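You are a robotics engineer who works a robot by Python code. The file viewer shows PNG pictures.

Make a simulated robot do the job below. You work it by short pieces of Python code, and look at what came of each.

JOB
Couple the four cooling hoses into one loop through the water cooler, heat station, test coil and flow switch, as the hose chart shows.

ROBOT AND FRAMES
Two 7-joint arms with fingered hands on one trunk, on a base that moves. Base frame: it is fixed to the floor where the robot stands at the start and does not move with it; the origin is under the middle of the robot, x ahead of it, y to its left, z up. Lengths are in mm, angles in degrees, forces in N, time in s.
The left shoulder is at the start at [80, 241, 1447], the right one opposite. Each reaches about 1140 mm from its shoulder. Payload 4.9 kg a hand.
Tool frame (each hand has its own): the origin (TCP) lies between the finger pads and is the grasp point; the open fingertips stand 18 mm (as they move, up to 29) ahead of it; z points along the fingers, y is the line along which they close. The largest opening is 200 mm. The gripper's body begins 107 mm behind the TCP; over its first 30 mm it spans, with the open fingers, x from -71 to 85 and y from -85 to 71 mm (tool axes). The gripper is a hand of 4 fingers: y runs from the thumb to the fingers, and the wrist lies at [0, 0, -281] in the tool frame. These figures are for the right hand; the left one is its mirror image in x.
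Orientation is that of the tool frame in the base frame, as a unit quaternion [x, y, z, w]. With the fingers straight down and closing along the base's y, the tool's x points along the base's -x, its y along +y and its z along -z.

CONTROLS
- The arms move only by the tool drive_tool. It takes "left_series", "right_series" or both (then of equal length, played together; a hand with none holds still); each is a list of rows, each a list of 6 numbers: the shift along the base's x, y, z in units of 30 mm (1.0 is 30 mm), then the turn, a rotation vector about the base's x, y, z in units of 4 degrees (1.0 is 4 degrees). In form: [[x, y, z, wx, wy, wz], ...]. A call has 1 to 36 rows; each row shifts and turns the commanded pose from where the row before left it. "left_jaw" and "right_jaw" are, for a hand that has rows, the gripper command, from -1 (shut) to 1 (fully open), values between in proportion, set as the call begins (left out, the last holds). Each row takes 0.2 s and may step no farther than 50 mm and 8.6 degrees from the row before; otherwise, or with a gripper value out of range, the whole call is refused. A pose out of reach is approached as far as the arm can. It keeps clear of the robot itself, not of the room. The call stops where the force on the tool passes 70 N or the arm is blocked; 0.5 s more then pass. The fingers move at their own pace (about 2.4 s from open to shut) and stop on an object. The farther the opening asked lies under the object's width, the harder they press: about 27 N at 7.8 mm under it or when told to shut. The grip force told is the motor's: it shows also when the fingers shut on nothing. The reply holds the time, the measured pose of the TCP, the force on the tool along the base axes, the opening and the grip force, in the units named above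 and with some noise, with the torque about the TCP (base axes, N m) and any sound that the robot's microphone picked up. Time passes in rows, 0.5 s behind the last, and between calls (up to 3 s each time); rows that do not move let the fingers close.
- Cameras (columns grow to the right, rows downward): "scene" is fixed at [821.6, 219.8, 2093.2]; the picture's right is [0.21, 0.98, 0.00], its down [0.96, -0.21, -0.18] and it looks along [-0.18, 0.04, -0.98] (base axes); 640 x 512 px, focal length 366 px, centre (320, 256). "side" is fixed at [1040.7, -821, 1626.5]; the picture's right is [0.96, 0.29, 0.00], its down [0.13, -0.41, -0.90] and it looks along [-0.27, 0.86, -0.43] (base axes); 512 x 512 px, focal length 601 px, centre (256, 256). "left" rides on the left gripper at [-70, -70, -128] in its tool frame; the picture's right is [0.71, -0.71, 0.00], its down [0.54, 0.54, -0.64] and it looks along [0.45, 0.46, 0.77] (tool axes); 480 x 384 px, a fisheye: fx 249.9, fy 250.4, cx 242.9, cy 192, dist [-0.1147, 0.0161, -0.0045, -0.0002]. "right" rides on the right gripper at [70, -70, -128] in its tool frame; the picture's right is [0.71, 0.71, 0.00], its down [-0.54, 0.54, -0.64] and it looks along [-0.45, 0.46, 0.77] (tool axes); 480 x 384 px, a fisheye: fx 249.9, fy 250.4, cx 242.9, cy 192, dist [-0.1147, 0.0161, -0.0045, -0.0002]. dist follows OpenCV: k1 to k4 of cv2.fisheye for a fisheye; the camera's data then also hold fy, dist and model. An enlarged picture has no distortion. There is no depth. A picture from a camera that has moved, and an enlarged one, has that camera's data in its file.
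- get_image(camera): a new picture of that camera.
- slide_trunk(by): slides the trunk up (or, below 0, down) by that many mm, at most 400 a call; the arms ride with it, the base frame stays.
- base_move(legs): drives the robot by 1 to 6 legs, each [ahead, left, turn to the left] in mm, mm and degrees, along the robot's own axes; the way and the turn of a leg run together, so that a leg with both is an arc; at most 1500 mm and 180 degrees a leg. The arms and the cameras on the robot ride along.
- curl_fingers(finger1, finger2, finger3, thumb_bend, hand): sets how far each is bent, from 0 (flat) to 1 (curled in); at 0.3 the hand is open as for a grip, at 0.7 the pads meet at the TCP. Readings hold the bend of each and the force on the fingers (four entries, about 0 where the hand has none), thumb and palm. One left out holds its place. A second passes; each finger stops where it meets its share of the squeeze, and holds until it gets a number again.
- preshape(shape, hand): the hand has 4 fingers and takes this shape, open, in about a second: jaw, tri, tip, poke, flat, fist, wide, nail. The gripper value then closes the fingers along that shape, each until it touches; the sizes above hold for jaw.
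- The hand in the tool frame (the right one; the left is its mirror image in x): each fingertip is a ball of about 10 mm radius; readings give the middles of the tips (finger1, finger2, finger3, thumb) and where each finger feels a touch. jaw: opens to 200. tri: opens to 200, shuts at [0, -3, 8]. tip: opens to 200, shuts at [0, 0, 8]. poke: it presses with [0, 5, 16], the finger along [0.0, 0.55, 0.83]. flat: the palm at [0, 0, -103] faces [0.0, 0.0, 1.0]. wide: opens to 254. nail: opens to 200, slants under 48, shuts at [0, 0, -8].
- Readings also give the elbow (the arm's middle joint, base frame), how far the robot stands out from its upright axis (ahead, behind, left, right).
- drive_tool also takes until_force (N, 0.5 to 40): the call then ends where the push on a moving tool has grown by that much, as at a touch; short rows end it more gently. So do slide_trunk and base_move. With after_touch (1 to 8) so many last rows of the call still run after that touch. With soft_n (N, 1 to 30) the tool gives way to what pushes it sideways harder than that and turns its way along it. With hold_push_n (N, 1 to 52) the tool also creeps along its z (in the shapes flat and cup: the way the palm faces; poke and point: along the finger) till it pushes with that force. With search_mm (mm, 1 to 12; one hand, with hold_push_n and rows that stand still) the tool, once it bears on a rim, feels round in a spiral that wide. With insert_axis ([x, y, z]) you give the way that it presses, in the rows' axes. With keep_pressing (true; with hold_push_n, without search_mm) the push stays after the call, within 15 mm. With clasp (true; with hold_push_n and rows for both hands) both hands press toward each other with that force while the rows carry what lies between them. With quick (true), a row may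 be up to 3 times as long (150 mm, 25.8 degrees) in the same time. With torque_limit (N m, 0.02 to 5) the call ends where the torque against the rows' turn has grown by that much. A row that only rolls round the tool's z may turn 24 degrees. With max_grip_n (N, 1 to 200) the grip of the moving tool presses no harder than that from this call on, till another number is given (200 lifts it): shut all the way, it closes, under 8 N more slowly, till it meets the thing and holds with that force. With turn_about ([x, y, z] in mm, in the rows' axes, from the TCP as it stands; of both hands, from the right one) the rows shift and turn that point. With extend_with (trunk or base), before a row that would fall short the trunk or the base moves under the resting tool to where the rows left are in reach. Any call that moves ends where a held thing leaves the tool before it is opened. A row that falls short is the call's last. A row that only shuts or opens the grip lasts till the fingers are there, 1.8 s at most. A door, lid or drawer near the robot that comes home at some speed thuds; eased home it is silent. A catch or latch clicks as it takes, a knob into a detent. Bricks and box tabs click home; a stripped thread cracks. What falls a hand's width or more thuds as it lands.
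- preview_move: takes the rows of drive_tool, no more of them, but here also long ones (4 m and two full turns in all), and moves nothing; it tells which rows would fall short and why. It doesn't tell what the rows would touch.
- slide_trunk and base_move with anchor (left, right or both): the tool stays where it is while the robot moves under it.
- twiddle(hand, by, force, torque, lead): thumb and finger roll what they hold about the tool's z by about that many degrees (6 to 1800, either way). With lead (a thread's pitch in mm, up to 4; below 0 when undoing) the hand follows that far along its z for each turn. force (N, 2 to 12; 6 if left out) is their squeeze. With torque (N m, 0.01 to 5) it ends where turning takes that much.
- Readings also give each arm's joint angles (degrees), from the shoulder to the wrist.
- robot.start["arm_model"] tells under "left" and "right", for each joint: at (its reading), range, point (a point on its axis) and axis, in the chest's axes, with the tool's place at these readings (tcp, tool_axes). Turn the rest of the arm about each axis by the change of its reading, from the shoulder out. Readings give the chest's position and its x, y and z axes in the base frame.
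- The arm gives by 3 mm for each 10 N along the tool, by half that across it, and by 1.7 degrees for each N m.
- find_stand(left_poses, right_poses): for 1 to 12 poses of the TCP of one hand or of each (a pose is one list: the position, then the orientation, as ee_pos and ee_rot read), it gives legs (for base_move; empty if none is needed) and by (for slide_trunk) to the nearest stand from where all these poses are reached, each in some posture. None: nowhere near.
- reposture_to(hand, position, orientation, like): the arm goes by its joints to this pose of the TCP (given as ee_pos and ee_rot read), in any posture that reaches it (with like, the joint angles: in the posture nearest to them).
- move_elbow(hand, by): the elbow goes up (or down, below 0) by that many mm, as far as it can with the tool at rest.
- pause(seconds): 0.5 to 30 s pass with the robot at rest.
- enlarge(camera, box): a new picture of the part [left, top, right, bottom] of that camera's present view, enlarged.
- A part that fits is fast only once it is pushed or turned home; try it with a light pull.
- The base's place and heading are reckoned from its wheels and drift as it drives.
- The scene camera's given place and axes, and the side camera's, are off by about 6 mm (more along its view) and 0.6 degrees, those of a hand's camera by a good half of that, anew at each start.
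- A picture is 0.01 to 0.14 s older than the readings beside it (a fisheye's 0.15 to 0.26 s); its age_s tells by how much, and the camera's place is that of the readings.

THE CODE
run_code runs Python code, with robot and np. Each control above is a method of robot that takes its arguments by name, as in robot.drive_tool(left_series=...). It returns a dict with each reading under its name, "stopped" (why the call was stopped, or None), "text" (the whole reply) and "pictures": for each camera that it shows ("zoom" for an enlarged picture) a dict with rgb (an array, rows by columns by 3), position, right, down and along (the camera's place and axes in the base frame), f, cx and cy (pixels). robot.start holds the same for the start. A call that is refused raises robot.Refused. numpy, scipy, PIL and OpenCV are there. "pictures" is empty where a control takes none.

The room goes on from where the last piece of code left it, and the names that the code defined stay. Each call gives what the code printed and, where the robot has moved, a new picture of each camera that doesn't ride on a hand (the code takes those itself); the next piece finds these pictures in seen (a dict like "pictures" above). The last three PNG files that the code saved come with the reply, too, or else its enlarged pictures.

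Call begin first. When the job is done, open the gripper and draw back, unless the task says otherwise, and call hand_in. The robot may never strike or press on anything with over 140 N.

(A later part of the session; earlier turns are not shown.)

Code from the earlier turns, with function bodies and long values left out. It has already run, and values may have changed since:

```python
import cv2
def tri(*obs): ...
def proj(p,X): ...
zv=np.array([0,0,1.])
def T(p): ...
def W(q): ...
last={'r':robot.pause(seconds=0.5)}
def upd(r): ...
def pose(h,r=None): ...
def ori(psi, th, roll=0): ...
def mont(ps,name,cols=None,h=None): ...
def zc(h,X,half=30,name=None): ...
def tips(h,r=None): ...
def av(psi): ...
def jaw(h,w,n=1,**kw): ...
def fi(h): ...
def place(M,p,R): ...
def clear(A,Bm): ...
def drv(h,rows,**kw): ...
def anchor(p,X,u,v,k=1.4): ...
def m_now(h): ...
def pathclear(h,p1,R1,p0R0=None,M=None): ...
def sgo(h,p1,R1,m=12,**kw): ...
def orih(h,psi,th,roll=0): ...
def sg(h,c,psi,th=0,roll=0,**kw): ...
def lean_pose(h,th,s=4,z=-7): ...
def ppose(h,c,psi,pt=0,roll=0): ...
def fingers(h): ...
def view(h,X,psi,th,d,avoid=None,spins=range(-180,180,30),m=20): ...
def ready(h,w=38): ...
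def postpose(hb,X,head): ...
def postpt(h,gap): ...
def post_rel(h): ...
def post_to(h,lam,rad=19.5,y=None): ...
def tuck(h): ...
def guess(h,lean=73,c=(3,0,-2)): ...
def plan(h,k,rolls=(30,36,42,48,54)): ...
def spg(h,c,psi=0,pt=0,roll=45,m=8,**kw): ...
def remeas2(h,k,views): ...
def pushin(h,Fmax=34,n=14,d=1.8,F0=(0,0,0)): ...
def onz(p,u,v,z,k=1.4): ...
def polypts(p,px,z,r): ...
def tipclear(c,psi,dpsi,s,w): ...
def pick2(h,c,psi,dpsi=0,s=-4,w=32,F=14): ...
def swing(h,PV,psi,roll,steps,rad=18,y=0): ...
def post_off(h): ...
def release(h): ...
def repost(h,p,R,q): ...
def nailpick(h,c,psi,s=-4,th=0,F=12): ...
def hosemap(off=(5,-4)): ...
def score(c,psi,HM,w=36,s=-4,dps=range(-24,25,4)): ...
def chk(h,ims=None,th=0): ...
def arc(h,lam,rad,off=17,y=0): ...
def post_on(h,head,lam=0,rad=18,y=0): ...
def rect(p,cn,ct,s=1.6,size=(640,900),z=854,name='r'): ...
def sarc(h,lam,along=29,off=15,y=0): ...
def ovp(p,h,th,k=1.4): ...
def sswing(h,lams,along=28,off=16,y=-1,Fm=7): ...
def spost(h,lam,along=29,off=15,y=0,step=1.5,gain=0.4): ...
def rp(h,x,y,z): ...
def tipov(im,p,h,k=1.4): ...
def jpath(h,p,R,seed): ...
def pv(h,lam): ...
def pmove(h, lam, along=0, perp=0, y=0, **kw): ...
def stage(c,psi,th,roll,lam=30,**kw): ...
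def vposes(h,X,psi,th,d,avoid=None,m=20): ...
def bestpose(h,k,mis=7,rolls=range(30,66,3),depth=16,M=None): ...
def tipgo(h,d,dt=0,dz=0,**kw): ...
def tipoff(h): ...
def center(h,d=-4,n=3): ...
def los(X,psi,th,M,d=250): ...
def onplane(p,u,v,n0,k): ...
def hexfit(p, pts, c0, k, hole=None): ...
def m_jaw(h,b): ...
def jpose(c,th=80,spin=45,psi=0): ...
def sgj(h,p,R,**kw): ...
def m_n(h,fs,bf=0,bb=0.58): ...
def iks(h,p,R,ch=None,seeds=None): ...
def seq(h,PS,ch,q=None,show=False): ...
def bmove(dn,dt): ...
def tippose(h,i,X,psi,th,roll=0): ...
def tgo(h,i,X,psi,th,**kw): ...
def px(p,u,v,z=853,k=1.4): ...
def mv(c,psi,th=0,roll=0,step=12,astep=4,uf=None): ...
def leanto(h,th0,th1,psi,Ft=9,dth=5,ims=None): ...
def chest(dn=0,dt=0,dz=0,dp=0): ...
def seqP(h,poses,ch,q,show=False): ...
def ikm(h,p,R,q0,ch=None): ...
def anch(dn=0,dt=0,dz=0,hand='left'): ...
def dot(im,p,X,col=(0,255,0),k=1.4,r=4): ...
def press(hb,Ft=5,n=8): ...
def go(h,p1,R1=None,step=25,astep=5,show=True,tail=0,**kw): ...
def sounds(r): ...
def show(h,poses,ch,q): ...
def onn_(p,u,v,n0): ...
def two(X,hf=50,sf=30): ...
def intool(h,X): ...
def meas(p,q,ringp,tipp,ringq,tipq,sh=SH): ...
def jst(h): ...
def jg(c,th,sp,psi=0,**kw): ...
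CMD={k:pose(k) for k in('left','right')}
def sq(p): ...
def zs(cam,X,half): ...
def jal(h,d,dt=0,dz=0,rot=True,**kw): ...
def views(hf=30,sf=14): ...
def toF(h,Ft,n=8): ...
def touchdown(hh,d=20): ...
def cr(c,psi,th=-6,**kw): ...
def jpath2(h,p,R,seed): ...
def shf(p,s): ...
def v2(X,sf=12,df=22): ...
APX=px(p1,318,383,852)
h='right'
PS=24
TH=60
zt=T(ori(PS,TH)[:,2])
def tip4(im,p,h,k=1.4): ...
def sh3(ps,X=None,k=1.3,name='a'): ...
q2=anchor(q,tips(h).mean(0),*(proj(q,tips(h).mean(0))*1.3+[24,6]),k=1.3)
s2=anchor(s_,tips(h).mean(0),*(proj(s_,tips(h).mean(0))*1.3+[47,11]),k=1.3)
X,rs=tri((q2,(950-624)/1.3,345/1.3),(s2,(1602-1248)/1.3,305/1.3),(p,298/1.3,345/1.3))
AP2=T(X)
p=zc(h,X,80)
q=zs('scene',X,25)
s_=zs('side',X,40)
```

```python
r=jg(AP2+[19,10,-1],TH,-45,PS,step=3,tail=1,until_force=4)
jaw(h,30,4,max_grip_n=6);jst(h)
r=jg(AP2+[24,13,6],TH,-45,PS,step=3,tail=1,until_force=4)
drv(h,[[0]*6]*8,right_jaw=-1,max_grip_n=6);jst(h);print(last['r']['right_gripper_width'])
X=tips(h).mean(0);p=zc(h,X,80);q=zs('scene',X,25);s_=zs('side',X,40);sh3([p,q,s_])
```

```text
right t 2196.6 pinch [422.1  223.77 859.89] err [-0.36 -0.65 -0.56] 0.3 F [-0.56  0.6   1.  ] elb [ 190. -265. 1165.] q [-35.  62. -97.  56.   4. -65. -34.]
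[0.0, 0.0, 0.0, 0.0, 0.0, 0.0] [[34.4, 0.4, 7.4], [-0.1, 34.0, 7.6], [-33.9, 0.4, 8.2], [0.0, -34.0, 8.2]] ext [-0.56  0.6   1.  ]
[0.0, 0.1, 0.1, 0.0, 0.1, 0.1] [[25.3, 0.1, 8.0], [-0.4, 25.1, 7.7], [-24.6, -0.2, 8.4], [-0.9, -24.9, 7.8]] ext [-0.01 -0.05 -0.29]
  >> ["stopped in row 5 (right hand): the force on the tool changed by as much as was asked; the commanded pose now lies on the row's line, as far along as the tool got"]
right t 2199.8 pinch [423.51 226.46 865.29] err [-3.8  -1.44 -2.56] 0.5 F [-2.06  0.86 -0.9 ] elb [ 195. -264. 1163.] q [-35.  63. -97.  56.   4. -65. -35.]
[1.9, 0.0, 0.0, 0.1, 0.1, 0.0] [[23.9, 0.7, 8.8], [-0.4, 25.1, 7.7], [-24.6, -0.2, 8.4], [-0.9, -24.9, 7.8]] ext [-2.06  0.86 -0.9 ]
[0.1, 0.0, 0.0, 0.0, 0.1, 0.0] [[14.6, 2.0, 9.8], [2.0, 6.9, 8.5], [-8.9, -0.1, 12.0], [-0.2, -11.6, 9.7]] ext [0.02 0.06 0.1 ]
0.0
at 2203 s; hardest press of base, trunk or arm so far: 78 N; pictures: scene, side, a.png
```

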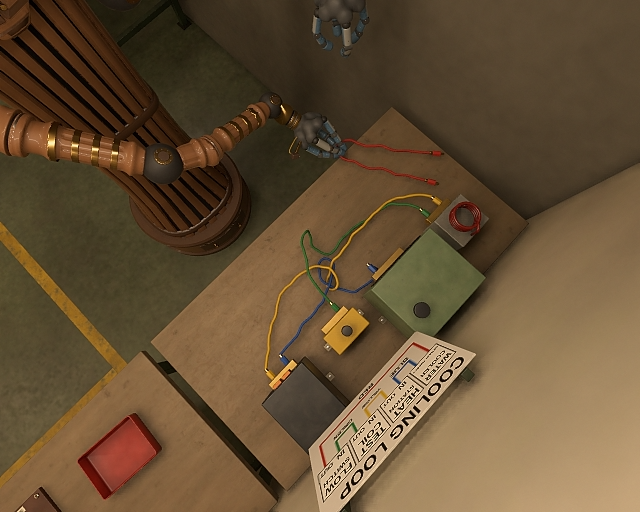

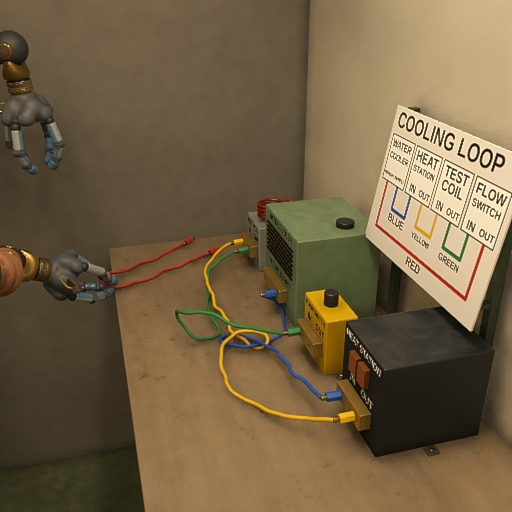

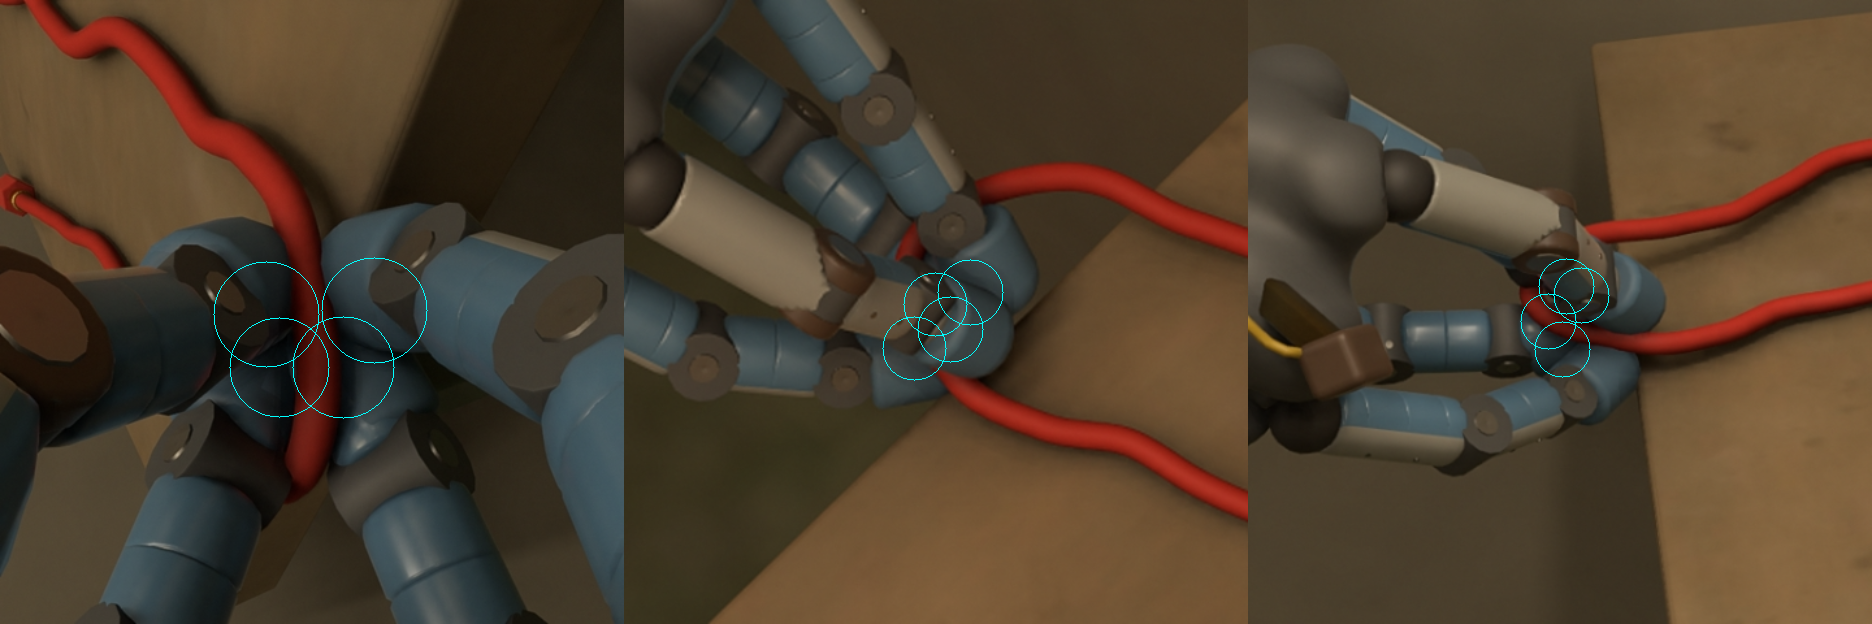

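```python
drv(h,[[0]*6]*2,right_jaw=-1,max_grip_n=15)
jg([424,226,900],TH,-45,PS,step=8)
jg([450,215,1000],TH,-45,PS,step=12)
jg([490,190,1100],TH,-45,PS,step=12,tail=3)
X=tips(h).mean(0);p=zc(h,X,80);s_=zs('side',W([560,250,980]),110);mont([p,s_],'a')
```

```text
right t 2205.0 pinch [426.27 225.97 900.11] err [-0.28  2.02 -0.4 ] 0.4 F [-0.44 -0.31 -1.  ] elb [ 204. -272. 1181.] q [-33.  64. -96.  61.   6. -68. -38.]
[0.0, 0.0, 0.1, 0.0, 0.1, 0.1] [[14.4, 2.3, 9.6], [2.4, 4.6, 8.0], [-7.2, 0.2, 11.9], [-0.1, -10.4, 10.1]] ext [-0.44 -0.31 -1.  ]
right t 2207.8 pinch [ 450.39  212.69 1002.61] err [-1.57 -0.16  2.1 ] 0.4 F [-0.03 -0.22 -0.4 ] elb [ 246. -299. 1228.] q [-27.  70. -93.  72.  11. -74. -44.]
[0.0, 0.0, 0.0, 0.1, 0.0, 0.0] [[14.5, 2.4, 8.7], [2.4, 4.6, 8.0], [-7.4, 0.5, 11.6], [0.1, -9.8, 9.1]] ext [-0.03 -0.22 -0.4 ]
right t 2210.5 pinch [ 492.18  188.53 1100.91] err [0.21 0.68 0.4 ] 0.4 F [ 0.08  0.67 -0.1 ] elb [ 279. -325. 1275.] q [-22.  77. -90.  78.  18. -76. -50.]
[0.0, 0.0, 0.0, 0.1, 0.0, 0.1] [[14.5, 2.4, 8.7], [2.4, 4.6, 8.0], [-7.4, 0.5, 11.6], [0.1, -9.8, 9.1]] ext [-0.01  0.13 -0.52]
at 2211 s; hardest press of base, trunk or arm so far: 78 N; pictures: scene, side, a.png
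```

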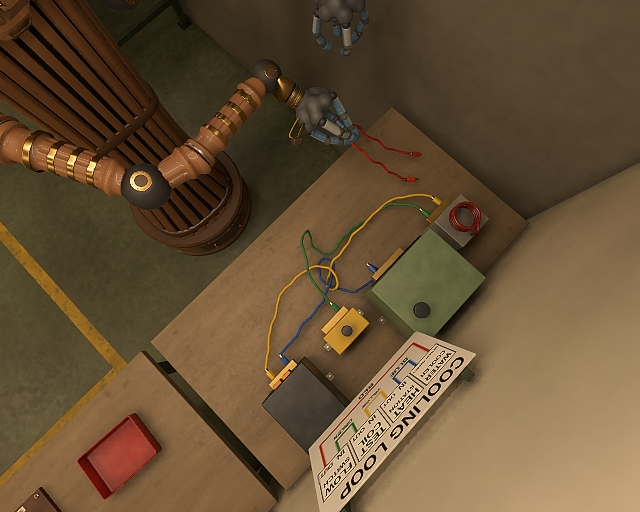

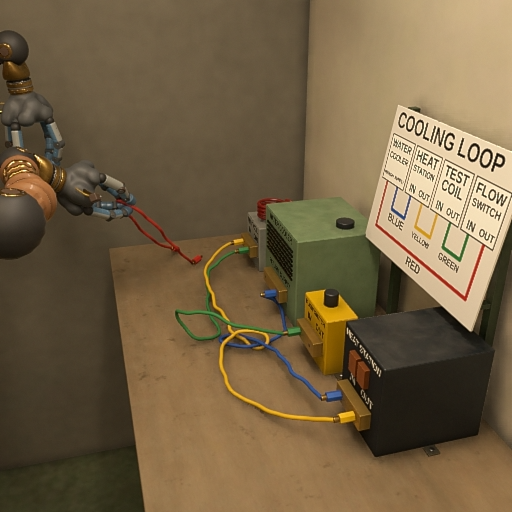

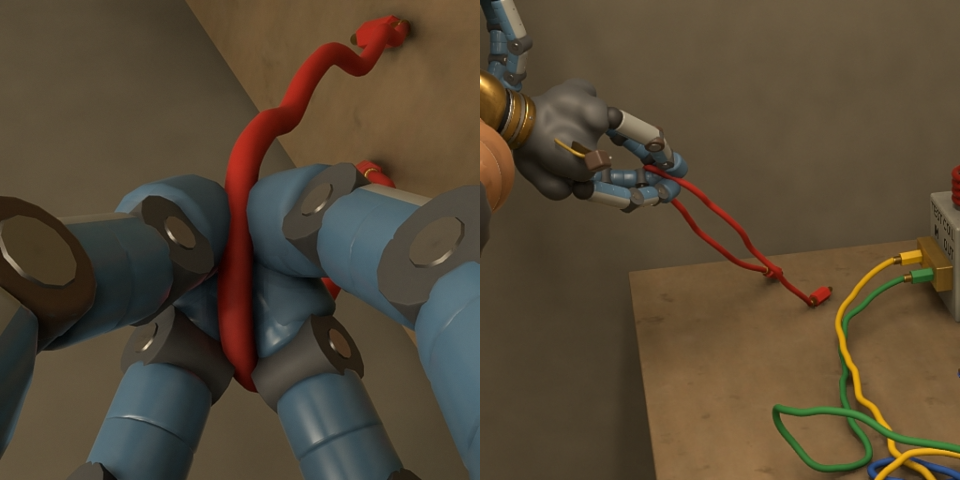

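```python
jg([530,190,1200],TH,-45,PS,step=10)
jg([550,170,1290],TH,-45,PS,step=8)
jg([550,120,1340],TH,-45,PS,step=10,tail=5)
s_=zs('side',W([560,130,1130]),130);s2=zs('side',W([560,130,960]),40);q=zs('scene',W([560,130,1000]),60);mont([s_,s2,q],'a')
```

```text
right t 2213.1 pinch [ 532.83  187.5  1201.43] err [ 0.86 -0.43  0.9 ] 0.3 F [ 0.32  0.86 -0.6 ] elb [ 289. -335. 1332.] q [-21.  83. -85.  76.  24. -75. -57.]
[0.0, 0.1, 0.1, 0.0, 0.0, 0.0] [[14.5, 2.4, 8.7], [2.4, 4.6, 8.0], [-7.4, 0.5, 11.6], [0.1, -9.8, 9.1]] ext [ 0.32  0.86 -0.6 ]
right t 2216.0 pinch [ 551.94  166.99 1291.23] err [-0.03 -0.95  0.7 ] 0.3 F [ 0.17 -0.47 -1.3 ] elb [ 300. -350. 1380.] q [-18.  89. -81.  77.  30. -77. -63.]
[0.0, 0.1, 0.0, 0.0, 0.0, 0.0] [[14.5, 2.4, 8.7], [2.4, 4.6, 8.0], [-7.4, 0.5, 11.6], [0.1, -9.8, 9.1]] ext [ 0.17 -0.47 -1.3 ]
right t 2218.7 pinch [ 552.45  118.37 1339.05] err [ 0.47  0.43 -1.5 ] 0.2 F [-0.32  1.16 -1.2 ] elb [ 316. -395. 1401.] q [-12.  91. -78.  85.  33. -80. -65.]
[0.0, 0.1, 0.1, 0.1, 0.0, 0.0] [[14.5, 2.4, 8.7], [2.4, 4.6, 8.0], [-7.4, 0.5, 11.6], [0.1, -9.8, 9.1]] ext [ 0.06 -0.23 -0.93]
at 2219 s; hardest press of base, trunk or arm so far: 78 N; pictures: scene, side, a.png
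```

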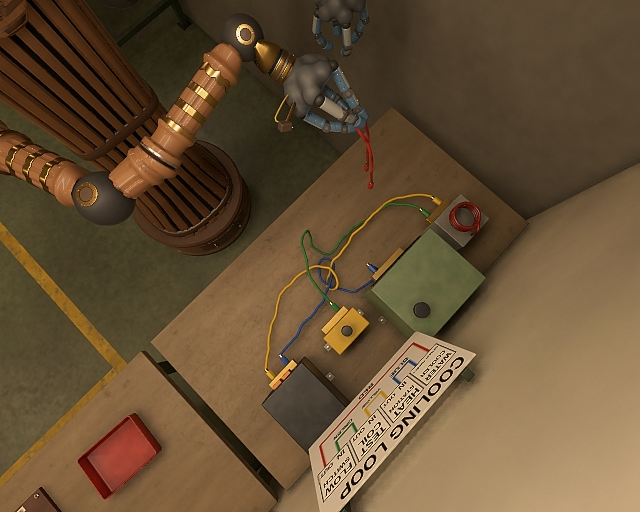

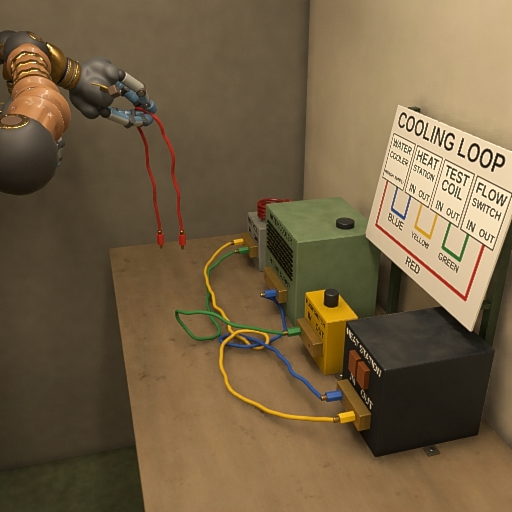

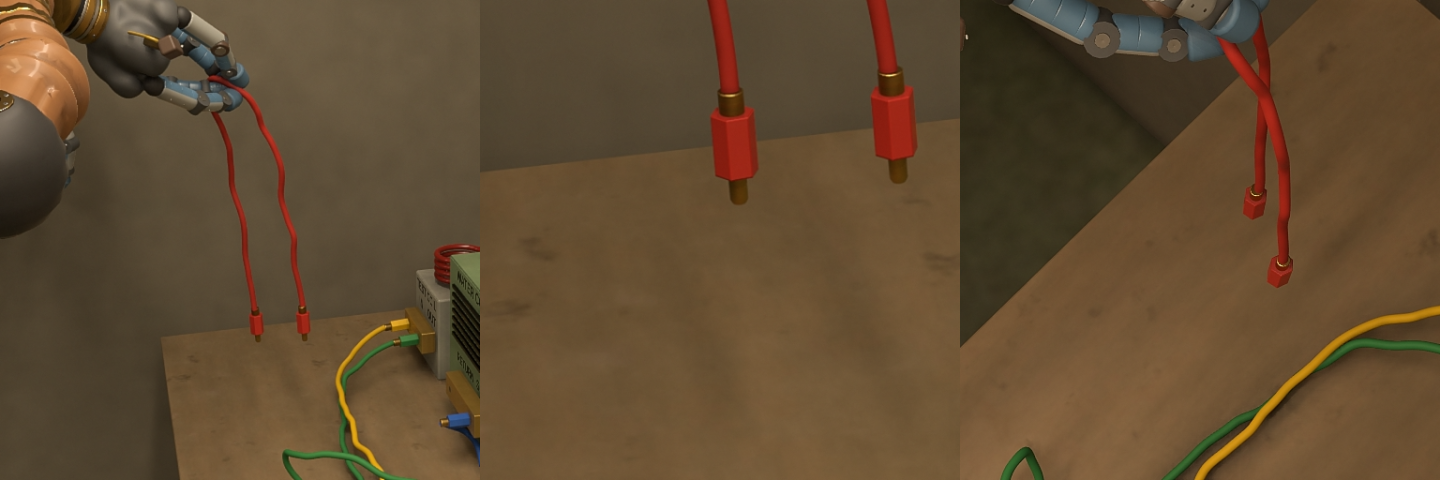

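```python
qa=shf(q,W([-6,-4,0.7]));sa=shf(s2,W([-14.6,2.2,5.2]))
P1,r1=tri((qa,295,203),(sa,255,145));P2,r2=tri((qa,320,271),(sa,413,122));c=tips('right').mean(0)
print(T(P1),r1,T(P2),r2,T(P1-c),T(P2-c))
ql=np.array(last['r']['left_joint angles']);qr=np.array(last['r']['right_joint angles'])
for dn in (0,40):
  ch=chest(dn,0)
  print('dn',dn)
  show('right',[jpose(W([550,0,1345]),60,-45,35),jpose(W([560,-150,1345]),60,-45,50),jpose(W([570,-280,1345]),60,-45,60),jpose(W([520,-400,1200]),60,-45,60),jpose(W([500,-480,1000]),55,-45,50)],ch,qr)
  show('left',[jpose(W([350,100,1050]),20,135,-10),jpose(W([450,-150,1000]),30,135,-30),jpose(W([550,-250,990]),30,135,-30),jpose(W([420,-170,1020]),3,135,-30),jpose(W([480,-200,1020]),3,225,0),jpose(W([560,-255,1020]),25,270,0),jpose(W([650,-255,1000]),50,315,0),jpose(W([730,-255,955]),78,315,0),jpose(W([800,-255,907]),78,315,0)],ch,ql)
```

```text
[558.38 186.46 985.98] [0.63 0.63] [ 619.    149.45 1006.18] [3.85 3.85] [   6.58   67.7  -350.73] [  67.2    30.69 -330.52]
dn 0
[ 544.   -4. 1349.] [  7.  88. -75. 103.  40. -73. -75.] 0.0 [ 333. -543. 1380.]
[ 556. -155. 1349.] [  30.   82.  -70.  112.   60.  -59. -103.] 0.0 [ 287. -711. 1337.]
[ 567. -286. 1349.] [  42.   75.  -62.  109.   83.  -60. -135.] 0.0 [ 229. -786. 1285.]
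[ 517. -406. 1204.] [  62.   59.  -72.  117.   84.  -60. -152.] 0.0 [  98. -845. 1166.]
[ 496. -485. 1005.] [  79.   48.  -92.  115.   71.  -54. -159.] 0.0 [ -20. -835. 1084.]
[ 347.  100. 1058.] [ 90.  68. -90. 137.  63. -90. -10.] 0.0 [ -51.  381. 1218.]
[ 447. -148. 1007.] [ 60.  61. -94. 128.  47. -80.  -9.] 0.0 [ 132.  279. 1163.]
[ 547. -248.  997.] [ 40.  63. -88. 109.  47. -77.  -7.] 0.0 [ 232.  185. 1181.]
[ 420. -170. 1028.] [  42.   70.  -86.  115.   71. -100.   -4.] 0.0 [ 242.  211. 1233.]
[ 480. -200. 1028.] [ 35.  77. -88. 104.  75. -94. -66.] 0.0 [ 283.  172. 1282.]
[ 557. -255. 1027.] [ 29.  84. -98. 104.  58. -79. -99.] 0.0 [ 309.  136. 1334.]
[ 644. -255. 1005.] [  23.   91. -117.  101.   30.  -66. -120.] 0.0 [ 325.  100. 1373.]
[ 722. -255.  957.] [  16.   79. -127.   83.   -8.  -71.  -99.] 0.0 [ 324.   46. 1272.]
[ 792. -255.  909.] [  10.   73. -127.   62.  -10.  -59.  -95.] 0.0 [ 318.   -5. 1231.]
dn 40
[ 544.   -4. 1349.] [  7.  88. -75. 108.  39. -77. -71.] 0.0 [ 373. -543. 1381.]
[ 556. -155. 1349.] [ 31.  82. -70. 118.  58. -62. -98.] 0.0 [ 322. -719. 1335.]
[ 567. -286. 1349.] [  44.   74.  -63.  115.   81.  -61. -130.] 0.0 [ 256. -801. 1280.]
[ 517. -406. 1204.] [  66.   58.  -74.  123.   83.  -60. -149.] 0.0 [ 111. -857. 1160.]
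[ 496. -485. 1005.] [  85.   49.  -97.  121.   70.  -52. -158.] 0.0 [ -15. -847. 1088.]
[ 347.  100. 1058.] [ 95.  68. -91. 143.  63. -91. -10.] 0.0 [ -48.  382. 1213.]
[ 447. -148. 1007.] [ 64.  59. -97. 134.  44. -83.  -7.] 0.0 [ 150.  284. 1149.]
[ 547. -248.  997.] [ 43.  61. -89. 116.  44. -80.  -5.] 0.0 [ 256.  193. 1164.]
[ 420. -170. 1028.] [  44.   68.  -86.  121.   70. -103.    0.] 0.0 [ 269.  218. 1216.]
[ 480. -200. 1028.] [ 37.  75. -88. 110.  74. -96. -61.] 0.0 [ 312.  184. 1270.]
[ 557. -255. 1027.] [ 30.  84. -99. 111.  56. -82. -94.] 0.0 [ 344.  146. 1330.]
[ 644. -255. 1005.] [  24.   92. -118.  108.   28.  -70. -116.] 0.0 [ 363.  106. 1378.]
[ 722. -255.  957.] [  17.   80. -129.   90.   -8.  -76.  -98.] 0.0 [ 365.   53. 1280.]
[ 792. -255.  909.] [  12.   75. -130.   71.   -9.  -65.  -94.] 0.0 [ 360.   12. 1243.]
at 2219 s; hardest press of base, trunk or arm so far: 78 N; pictures: none, as the robot has not moved
```

```python
ch=chest()
show('right',[jpose(W([550,0,1345]),60,-45,28),jpose(W([560,-150,1345]),60,-45,32),jpose(W([560,-300,1345]),60,-45,35),jpose(W([520,-400,1200]),60,-45,35),jpose(W([500,-480,1000]),55,-45,35)],ch,qr)
h='right'
jg([550,0,1350],60,-45,28,step=12)
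jg([560,-150,1350],60,-45,32,step=12)
jg([560,-300,1350],60,-45,35,step=12,tail=3)
h='left'
jg([360,220,1130],15,135,0,step=25)
jg([420,-20,1070],28,135,-22,step=25,tail=3)
s2=zs('side',W([580,-240,1000]),45);q=zs('scene',W([580,-240,1000]),40);p=zc(h,W([580,-240,1000]),60);mont([p,s2,q],'a')
```

```text
[ 544.   -3. 1349.] [  4.  89. -76. 102.  37. -79. -68.] 0.0 [ 334. -519. 1387.]
[ 554. -154. 1349.] [ 25.  85. -72. 116.  44. -73. -78.] 0.0 [ 304. -675. 1362.]
[ 554. -304. 1349.] [ 44.  81. -69. 122.  55. -65. -93.] 0.0 [ 225. -805. 1332.]
[ 514. -404. 1204.] [  64.   69.  -85.  131.   47.  -55. -102.] 0.0 [  99. -878. 1229.]
[ 495. -484. 1005.] [  77.   64. -107.  123.   43.  -38. -114.] 0.0 [   2. -897. 1178.]
right t 2225.1 pinch [ 551.64   -2.01 1352.08] err [-0.5  -0.02  1.5 ] 0.4 F [-0.13 -0.39 -1.9 ] elb [ 336. -523. 1394.] q [  4.  90. -75. 103.  38. -80. -68.]
[0.0, 0.1, 0.0, 0.0, 0.0, 0.0] [[14.5, 2.4, 8.7], [2.4, 4.6, 8.0], [-7.4, 0.5, 11.6], [0.1, -9.8, 9.1]] ext [-0.13 -0.39 -1.9 ]
right t 2228.4 pinch [ 561.88 -151.32 1351.21] err [-0.34  0.44  0.7 ] 0.4 F [-1.34  0.51 -0.2 ] elb [ 304. -677. 1373.] q [ 24.  87. -72. 116.  45. -73. -77.]
[0.0, 0.0, 0.1, 0.0, 0.1, 0.1] [[14.5, 2.4, 8.7], [2.4, 4.6, 8.0], [-7.4, 0.5, 11.6], [0.1, -9.8, 9.1]] ext [-1.34  0.51 -0.2 ]
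right t 2232.0 pinch [ 562.48 -302.23 1352.49] err [ 0.59 -0.83  2.2 ] 0.3 F [-0.78 -0.09 -0.5 ] elb [ 229. -809. 1343.] q [ 44.  83. -69. 123.  56. -66. -92.]
[0.1, 0.0, 0.0, 0.0, 0.1, 0.0] [[14.5, 2.4, 8.7], [2.2, 5.8, 7.9], [-7.4, 0.5, 11.6], [0.1, -9.8, 9.1]] ext [-0.32  0.16 -0.9 ]
left t 2235.3 pinch [ 359.19  217.62 1131.71] err [-1.5  -2.19  1.57] 0.4 F [-0.77 -0.45 -0.7 ] elb [ -74.  401. 1295.] q [ 93.  78. -78. 127.  79. -94. -13.]
[0.1, 0.0, 0.0, 0.0, 0.1, 0.1] [[-33.1, -0.1, 7.7], [0.2, 33.4, 8.2], [33.1, 0.4, 8.8], [0.6, -32.2, 7.9]] ext [-0.77 -0.45 -0.7 ]
left t 2240.2 pinch [ 416.52  -21.65 1072.21] err [-4.   -1.29  1.94] 0.4 F [ 0.72  0.01 -0.8 ] elb [  52.  353. 1218.] q [ 76.  68. -88. 136.  60. -84.  -9.]
[0.0, 0.0, 0.0, 0.0, 0.0, 0.1] [[-33.1, -0.1, 7.7], [0.2, 33.4, 8.2], [33.1, 0.4, 8.8], [0.6, -32.2, 7.9]] ext [ 0.29 -0.27 -0.03]
at 2241 s; hardest press of base, trunk or arm so far: 78 N; pictures: scene, side, a.png
```

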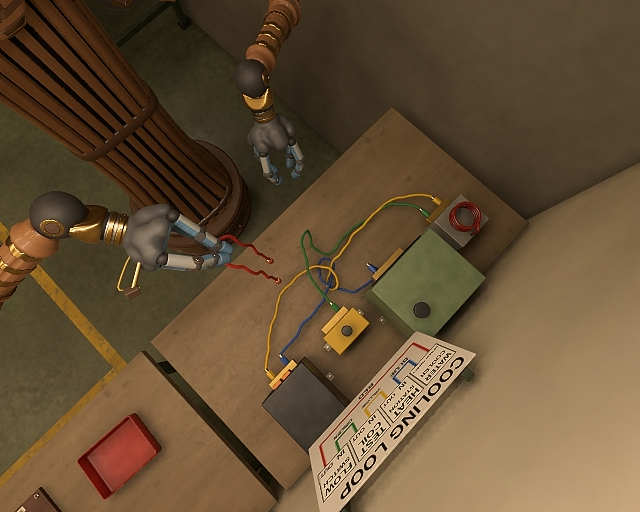

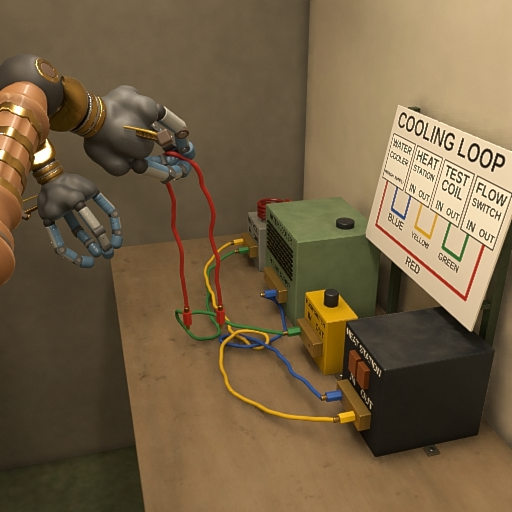

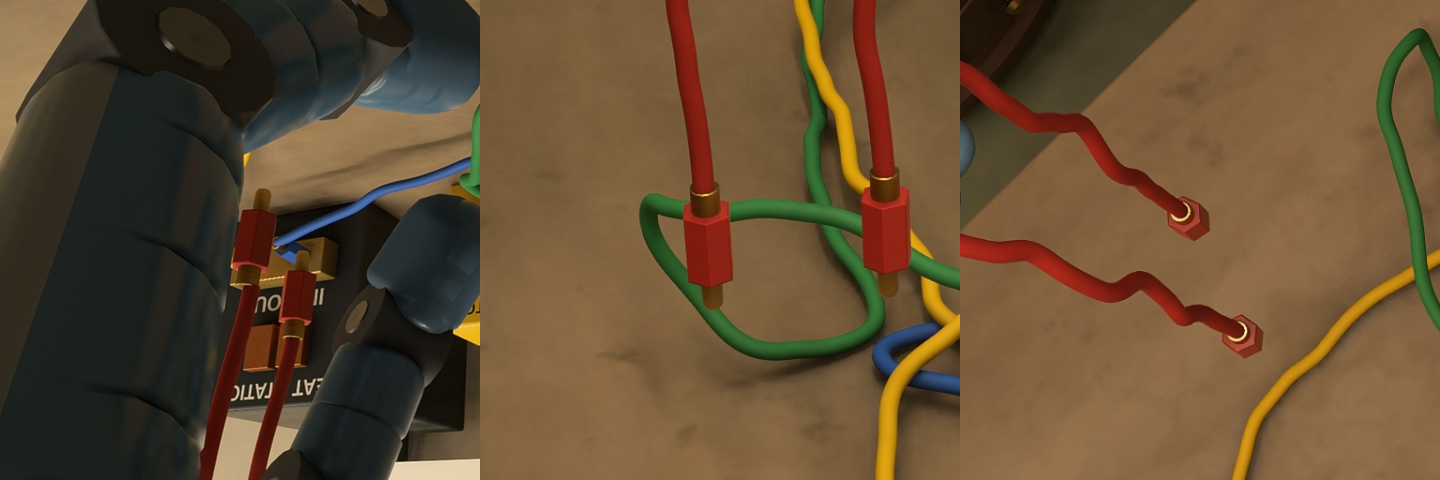

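```python
SHD2=W([-14.6,2.2,5.2]);SHS2=W([-6,-4,0.7])
P1,r1=tri((p,254,240),(shf(s2,SHD2),229,245),(shf(q,SHS2),228,218));P2,r2=tri((p,297,296),(shf(s2,SHD2),406,230),(shf(q,SHS2),283,336));print(T(P1),r1,T(P2),r2)
PSL=-27;a_=T(av(PSL))
jaw(h,62,4,max_grip_n=200)
jg(T(P1)-120*a_+[0,0,45],30,135,PSL,step=20)
jg(T(P1)-65*a_+[0,0,35],30,135,PSL,step=12,tail=3)
p=zc(h,P1,70);s2=zs('side',P1-25*av(PSL)+20*zv,50);q=zs('scene',P1-25*av(PSL),25);sh3([p,shf(s2,SHD2),shf(q,SHS2)],P1)
```

```text
[ 559.96 -241.12 1007.17] [0.74 1.11 1.21] [ 622.9  -263.49 1016.27] [1.11 1.74 2.19]
left t 2246.4 pinch [ 451.88 -189.17 1052.84] err [-1.49 -2.25  0.61] 0.2 F [-0.69 -0.15 -0.5 ] elb [ 187.  255. 1206.] q [ 53.  67. -89. 131.  50. -86.   2.]
[0.0, 0.0, 0.0, 0.1, 0.1, 0.1] [[-40.9, -0.1, 8.6], [0.0, 41.8, 8.2], [40.8, -0.2, 8.3], [0.4, -41.1, 8.1]] ext [-0.69 -0.15 -0.5 ]
left t 2248.3 pinch [ 501.46 -211.57 1042.53] err [-0.91  0.3   0.31] 0.2 F [0.69 0.15 0.1 ] elb [ 214.  228. 1209.] q [ 47.  67. -88. 122.  50. -83.   0.]
[0.1, 0.0, 0.1, 0.0, 0.1, 0.0] [[-40.9, -0.1, 8.6], [0.0, 41.8, 8.2], [40.8, -0.2, 8.3], [0.4, -41.1, 8.1]] ext [ 0.26 -0.05  0.24]
at 2248 s; hardest press of base, trunk or arm so far: 78 N; pictures: scene, side, a.png
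```

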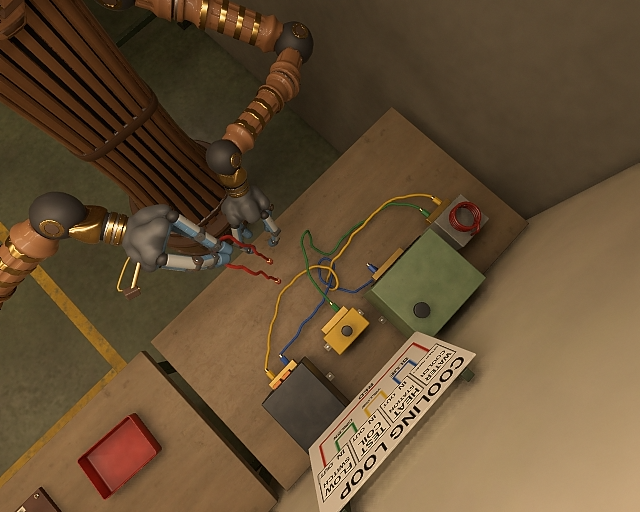

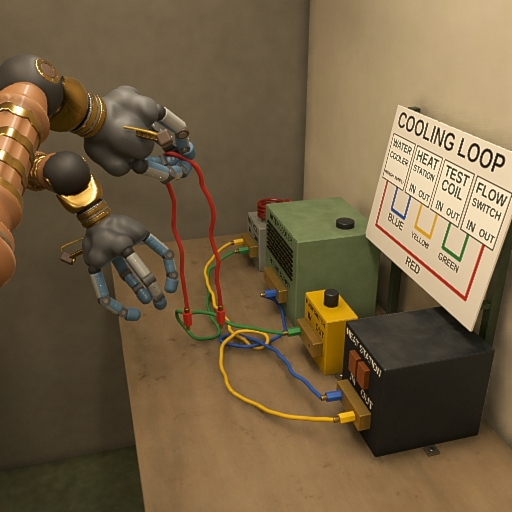

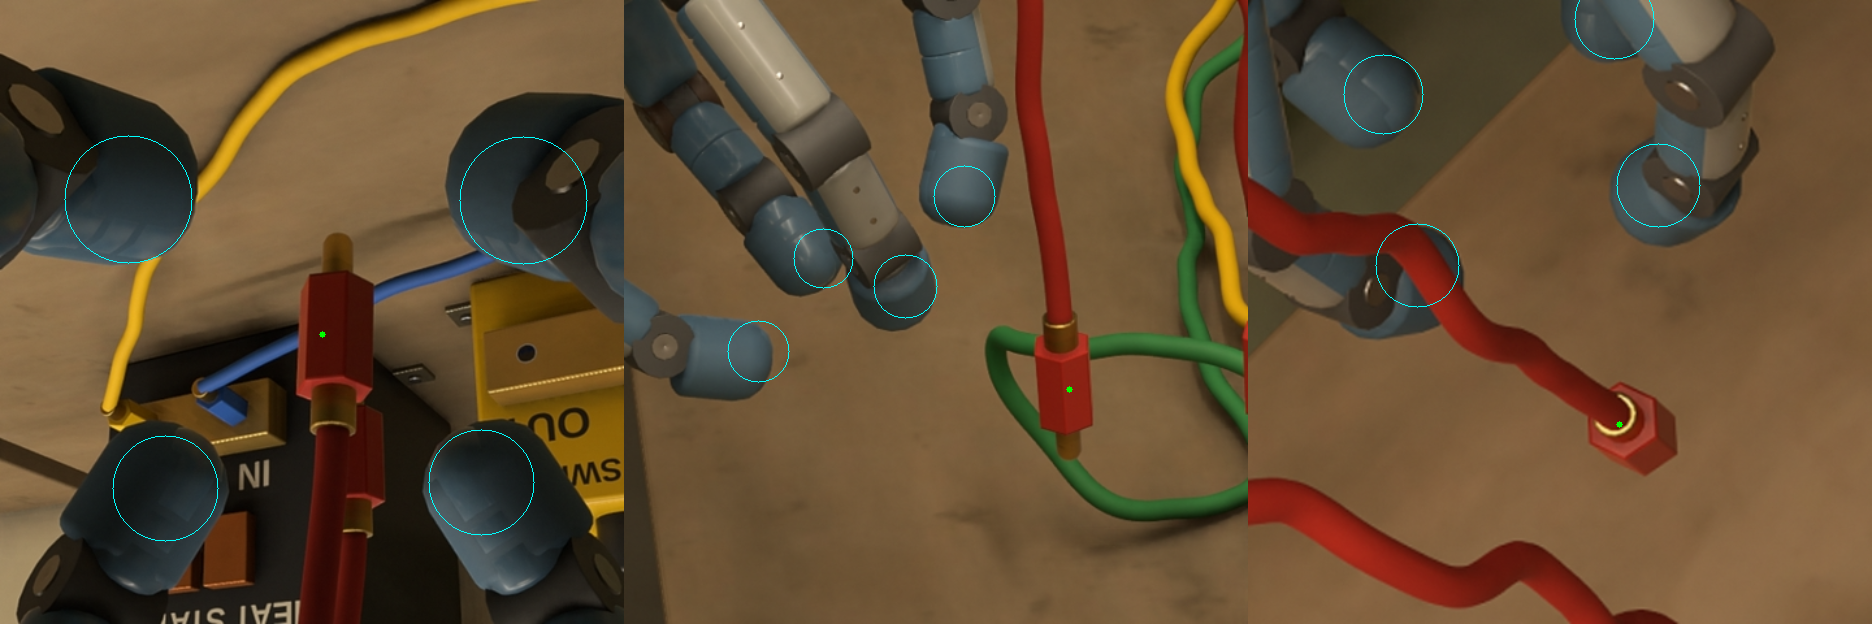

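```python
P1,r1=tri((p,336/1.3,335/1.3),(shf(s2,SHD2+W([-2,0,1])),440/1.3,383/1.3),(shf(q,SHS2),384/1.3,428/1.3));print(T(P1),r1)
jg(T(P1)+[0,0,26]-2*a_,30,135,PSL,step=6,tail=2)
jaw(h,24,7,max_grip_n=5);jst(h)
SHD2=SHD2+W([-2,0,1])
def tv3(X,hf=60,sf=40,cf=22):
    global p,s2,q
    p=zc(h,X,hf);s2=zs('side',X,sf);q=zs('scene',X,cf);sh3([p,shf(s2,SHD2),shf(q,SHS2)])
tv3(P1+15*zv)
```

```text
[ 560.01 -238.27 1007.79] [0.65 3.18 3.12]
left t 2251.1 pinch [ 556.73 -240.67 1034.23] err [-1.82 -3.05  0.39] 0.2 F [ 0.28 -0.3   0.5 ] elb [ 242.  191. 1212.] q [ 41.  67. -85. 112.  50. -80.  -3.]
[0.0, 0.0, 0.0, 0.0, 0.0, 0.0] [[-40.9, -0.1, 8.6], [0.0, 41.8, 8.2], [40.8, -0.2, 8.3], [0.4, -41.1, 8.1]] ext [ 0.16  0.03 -0.01]
[0.1, 0.1, 0.0, 0.1, 0.0, 0.0] [[-20.6, 1.1, 8.6], [0.6, 21.3, 8.1], [20.8, 0.7, 7.8], [0.0, -22.2, 8.3]] ext [ 0.18 -0.03  0.04]
at 2254 s; hardest press of base, trunk or arm so far: 78 N; pictures: scene, side, a.png
```

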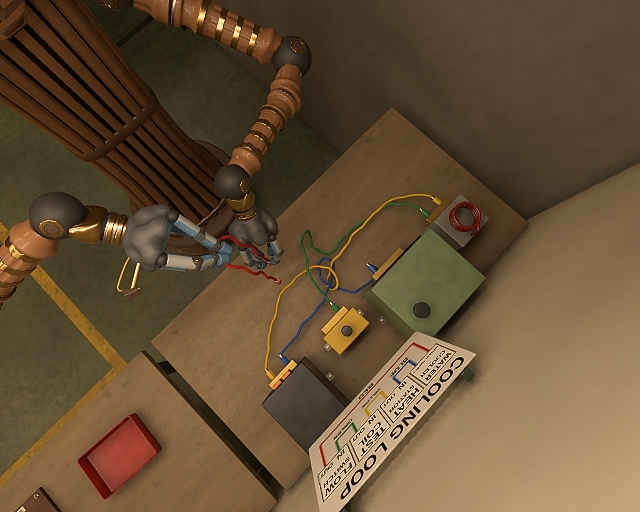

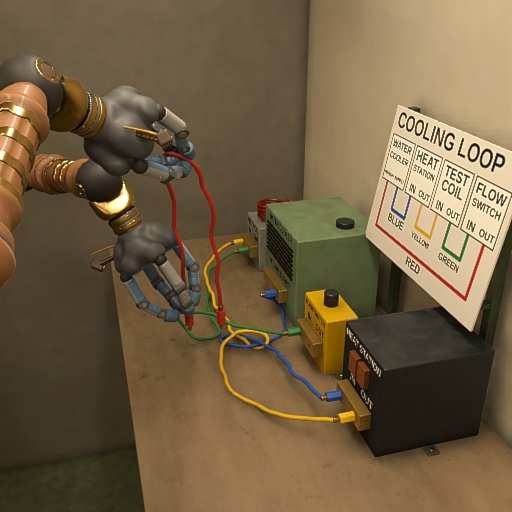

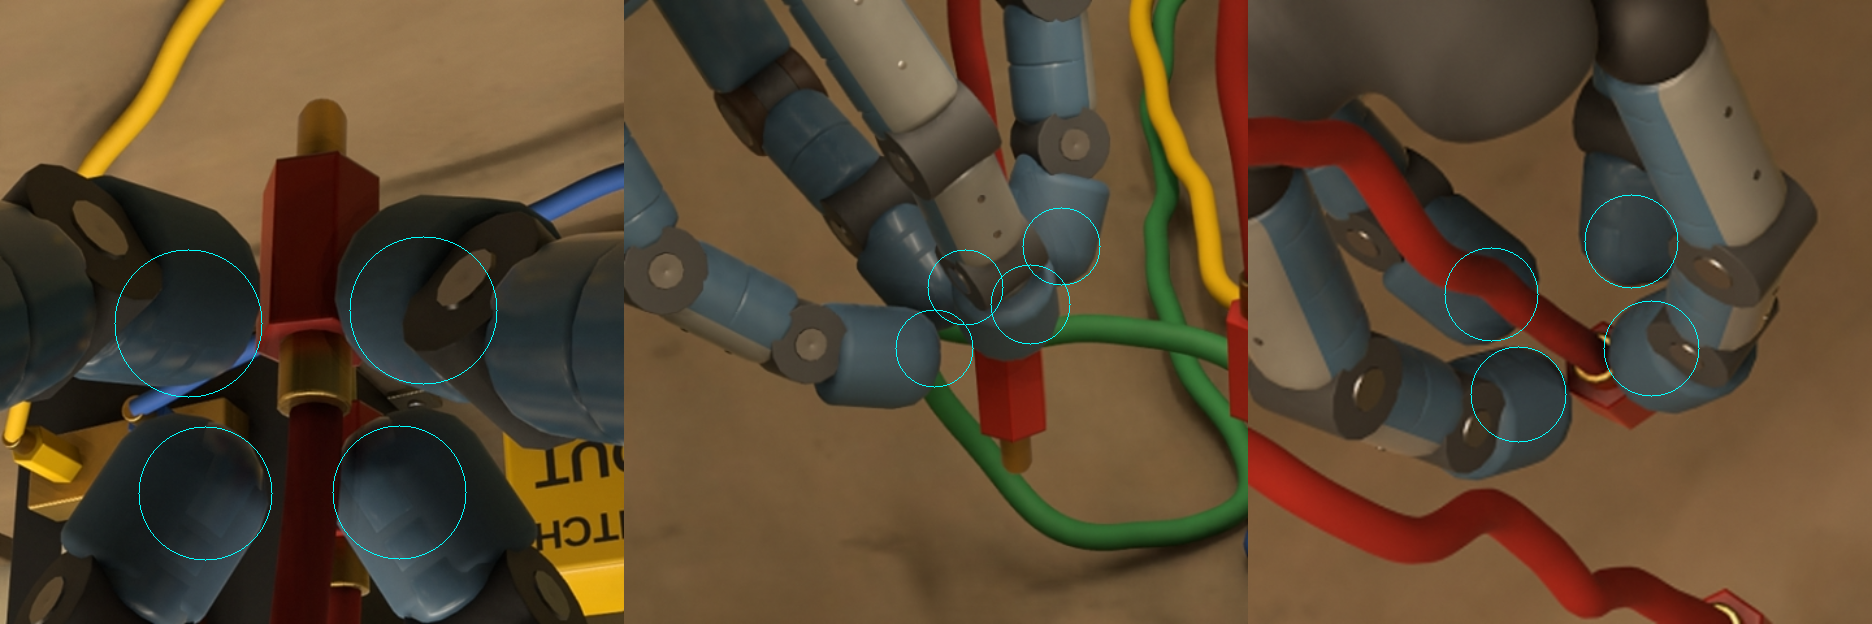

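```python
jg(T(P1)+[0,0,6]+1*a_,28,135,PSL,step=4,tail=1)
jg(T(P1)+[0,0,9]-50*a_,19,135,PSL,step=6,astep=2,tail=1)
jg(T(P1)+[0,0,22]-110*a_,8,135,PSL,step=6,astep=2,tail=3)
print(clear(place(m_now('left'),*pose('left')),place(m_now('right'),*pose('right'))))
tv3(tips(h).mean(0))
```

```text
left t 2255.9 pinch [ 560.45 -241.95 1013.83] err [-0.72 -3.69  0.25] 0.2 F [ 0.09 -0.41 -0.4 ] elb [ 248.  188. 1208.] q [ 40.  67. -86. 110.  50. -79.  -3.]
[0.0, 0.0, 0.1, 0.1, 0.0, 0.1] [[-20.6, 1.1, 8.6], [0.6, 21.3, 8.1], [20.8, 0.7, 7.8], [0.0, -22.2, 8.3]] ext [ 0.09 -0.41 -0.4 ]
left t 2258.2 pinch [ 514.2  -217.32 1016.51] err [-1.47 -2.24 -0.05] 0.1 F [-0.78 -0.09 -0.1 ] elb [ 248.  195. 1224.] q [ 40.  69. -86. 112.  58. -88.  -3.]
[0.0, 0.1, 0.0, 0.0, 0.1, 0.0] [[-20.6, 1.1, 8.6], [0.6, 21.3, 8.1], [20.8, 0.7, 7.8], [0.0, -22.2, 8.3]] ext [-0.78 -0.09 -0.1 ]
left t 2261.0 pinch [ 458.75 -190.98 1029.38] err [-3.27 -2.6  -0.01] 0.2 F [ 0.23 -0.75  0.5 ] elb [ 252.  200. 1239.] q [ 41.  71. -84. 114.  68. -96.  -1.]
[0.0, 0.1, 0.1, 0.0, 0.1, 0.0] [[-20.6, 1.1, 8.6], [-0.1, 22.2, 8.5], [20.8, 0.7, 7.8], [0.0, -22.2, 8.3]] ext [ 0.22 -0.    0.12]
88.09013783363105
at 2261 s; hardest press of base, trunk or arm so far: 78 N; pictures: scene, side, a.png
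```

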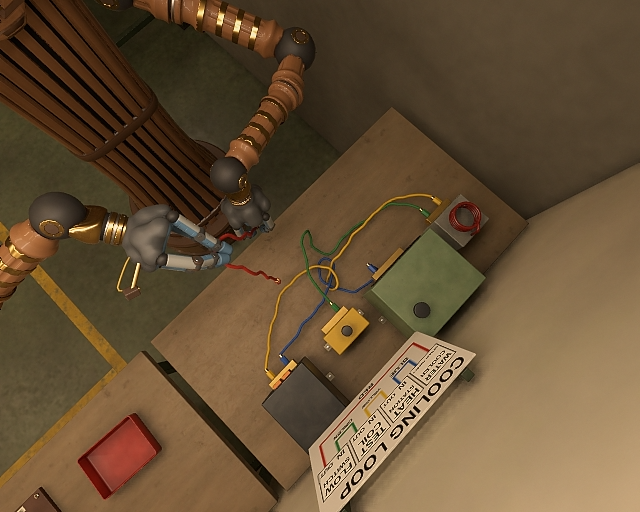

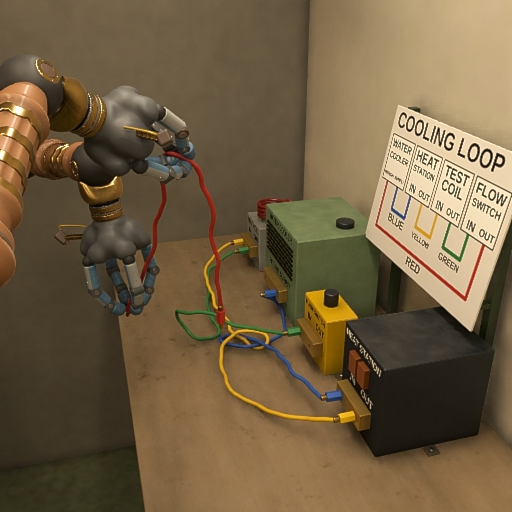

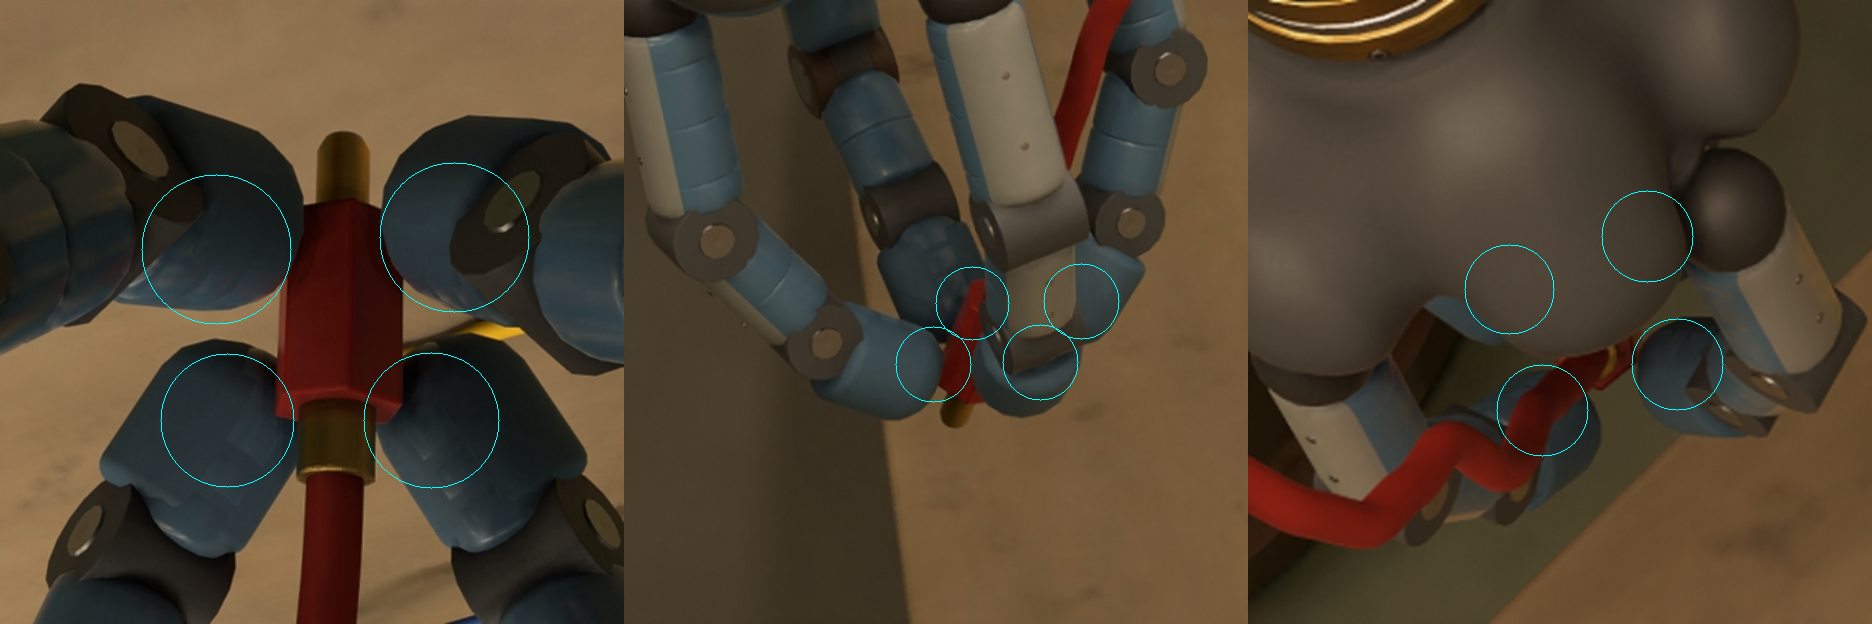

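```python
jg(T(P1)+[0,0,32]-110*a_,5,135,PSL,step=2,astep=1,tail=4)
X=tips(h).mean(0);p=zc(h,X,50);s2=zs('side',X,25);mont([cv2.resize(p['rgb'],(672,672)),tip4(cv2.resize(s2['rgb'],(672,672)),shf(s2,SHD2),h)],'a')
```

```text
left t 2263.1 pinch [ 458.84 -189.66 1040.43] err [-3.16 -1.3   1.04] 0.1 F [-0.08  0.05 -0.2 ] elb [ 261.  191. 1255.] q [ 39.  73. -84. 112.  72. -98.  -1.]
[0.0, 0.1, 0.1, 0.0, 0.0, 0.0] [[-20.6, 1.1, 8.6], [-0.1, 22.2, 8.5], [20.8, 0.7, 7.8], [0.0, -22.2, 8.3]] ext [0.15 0.16 0.36]
at 2263 s; hardest press of base, trunk or arm so far: 78 N; pictures: scene, side, a.png
```

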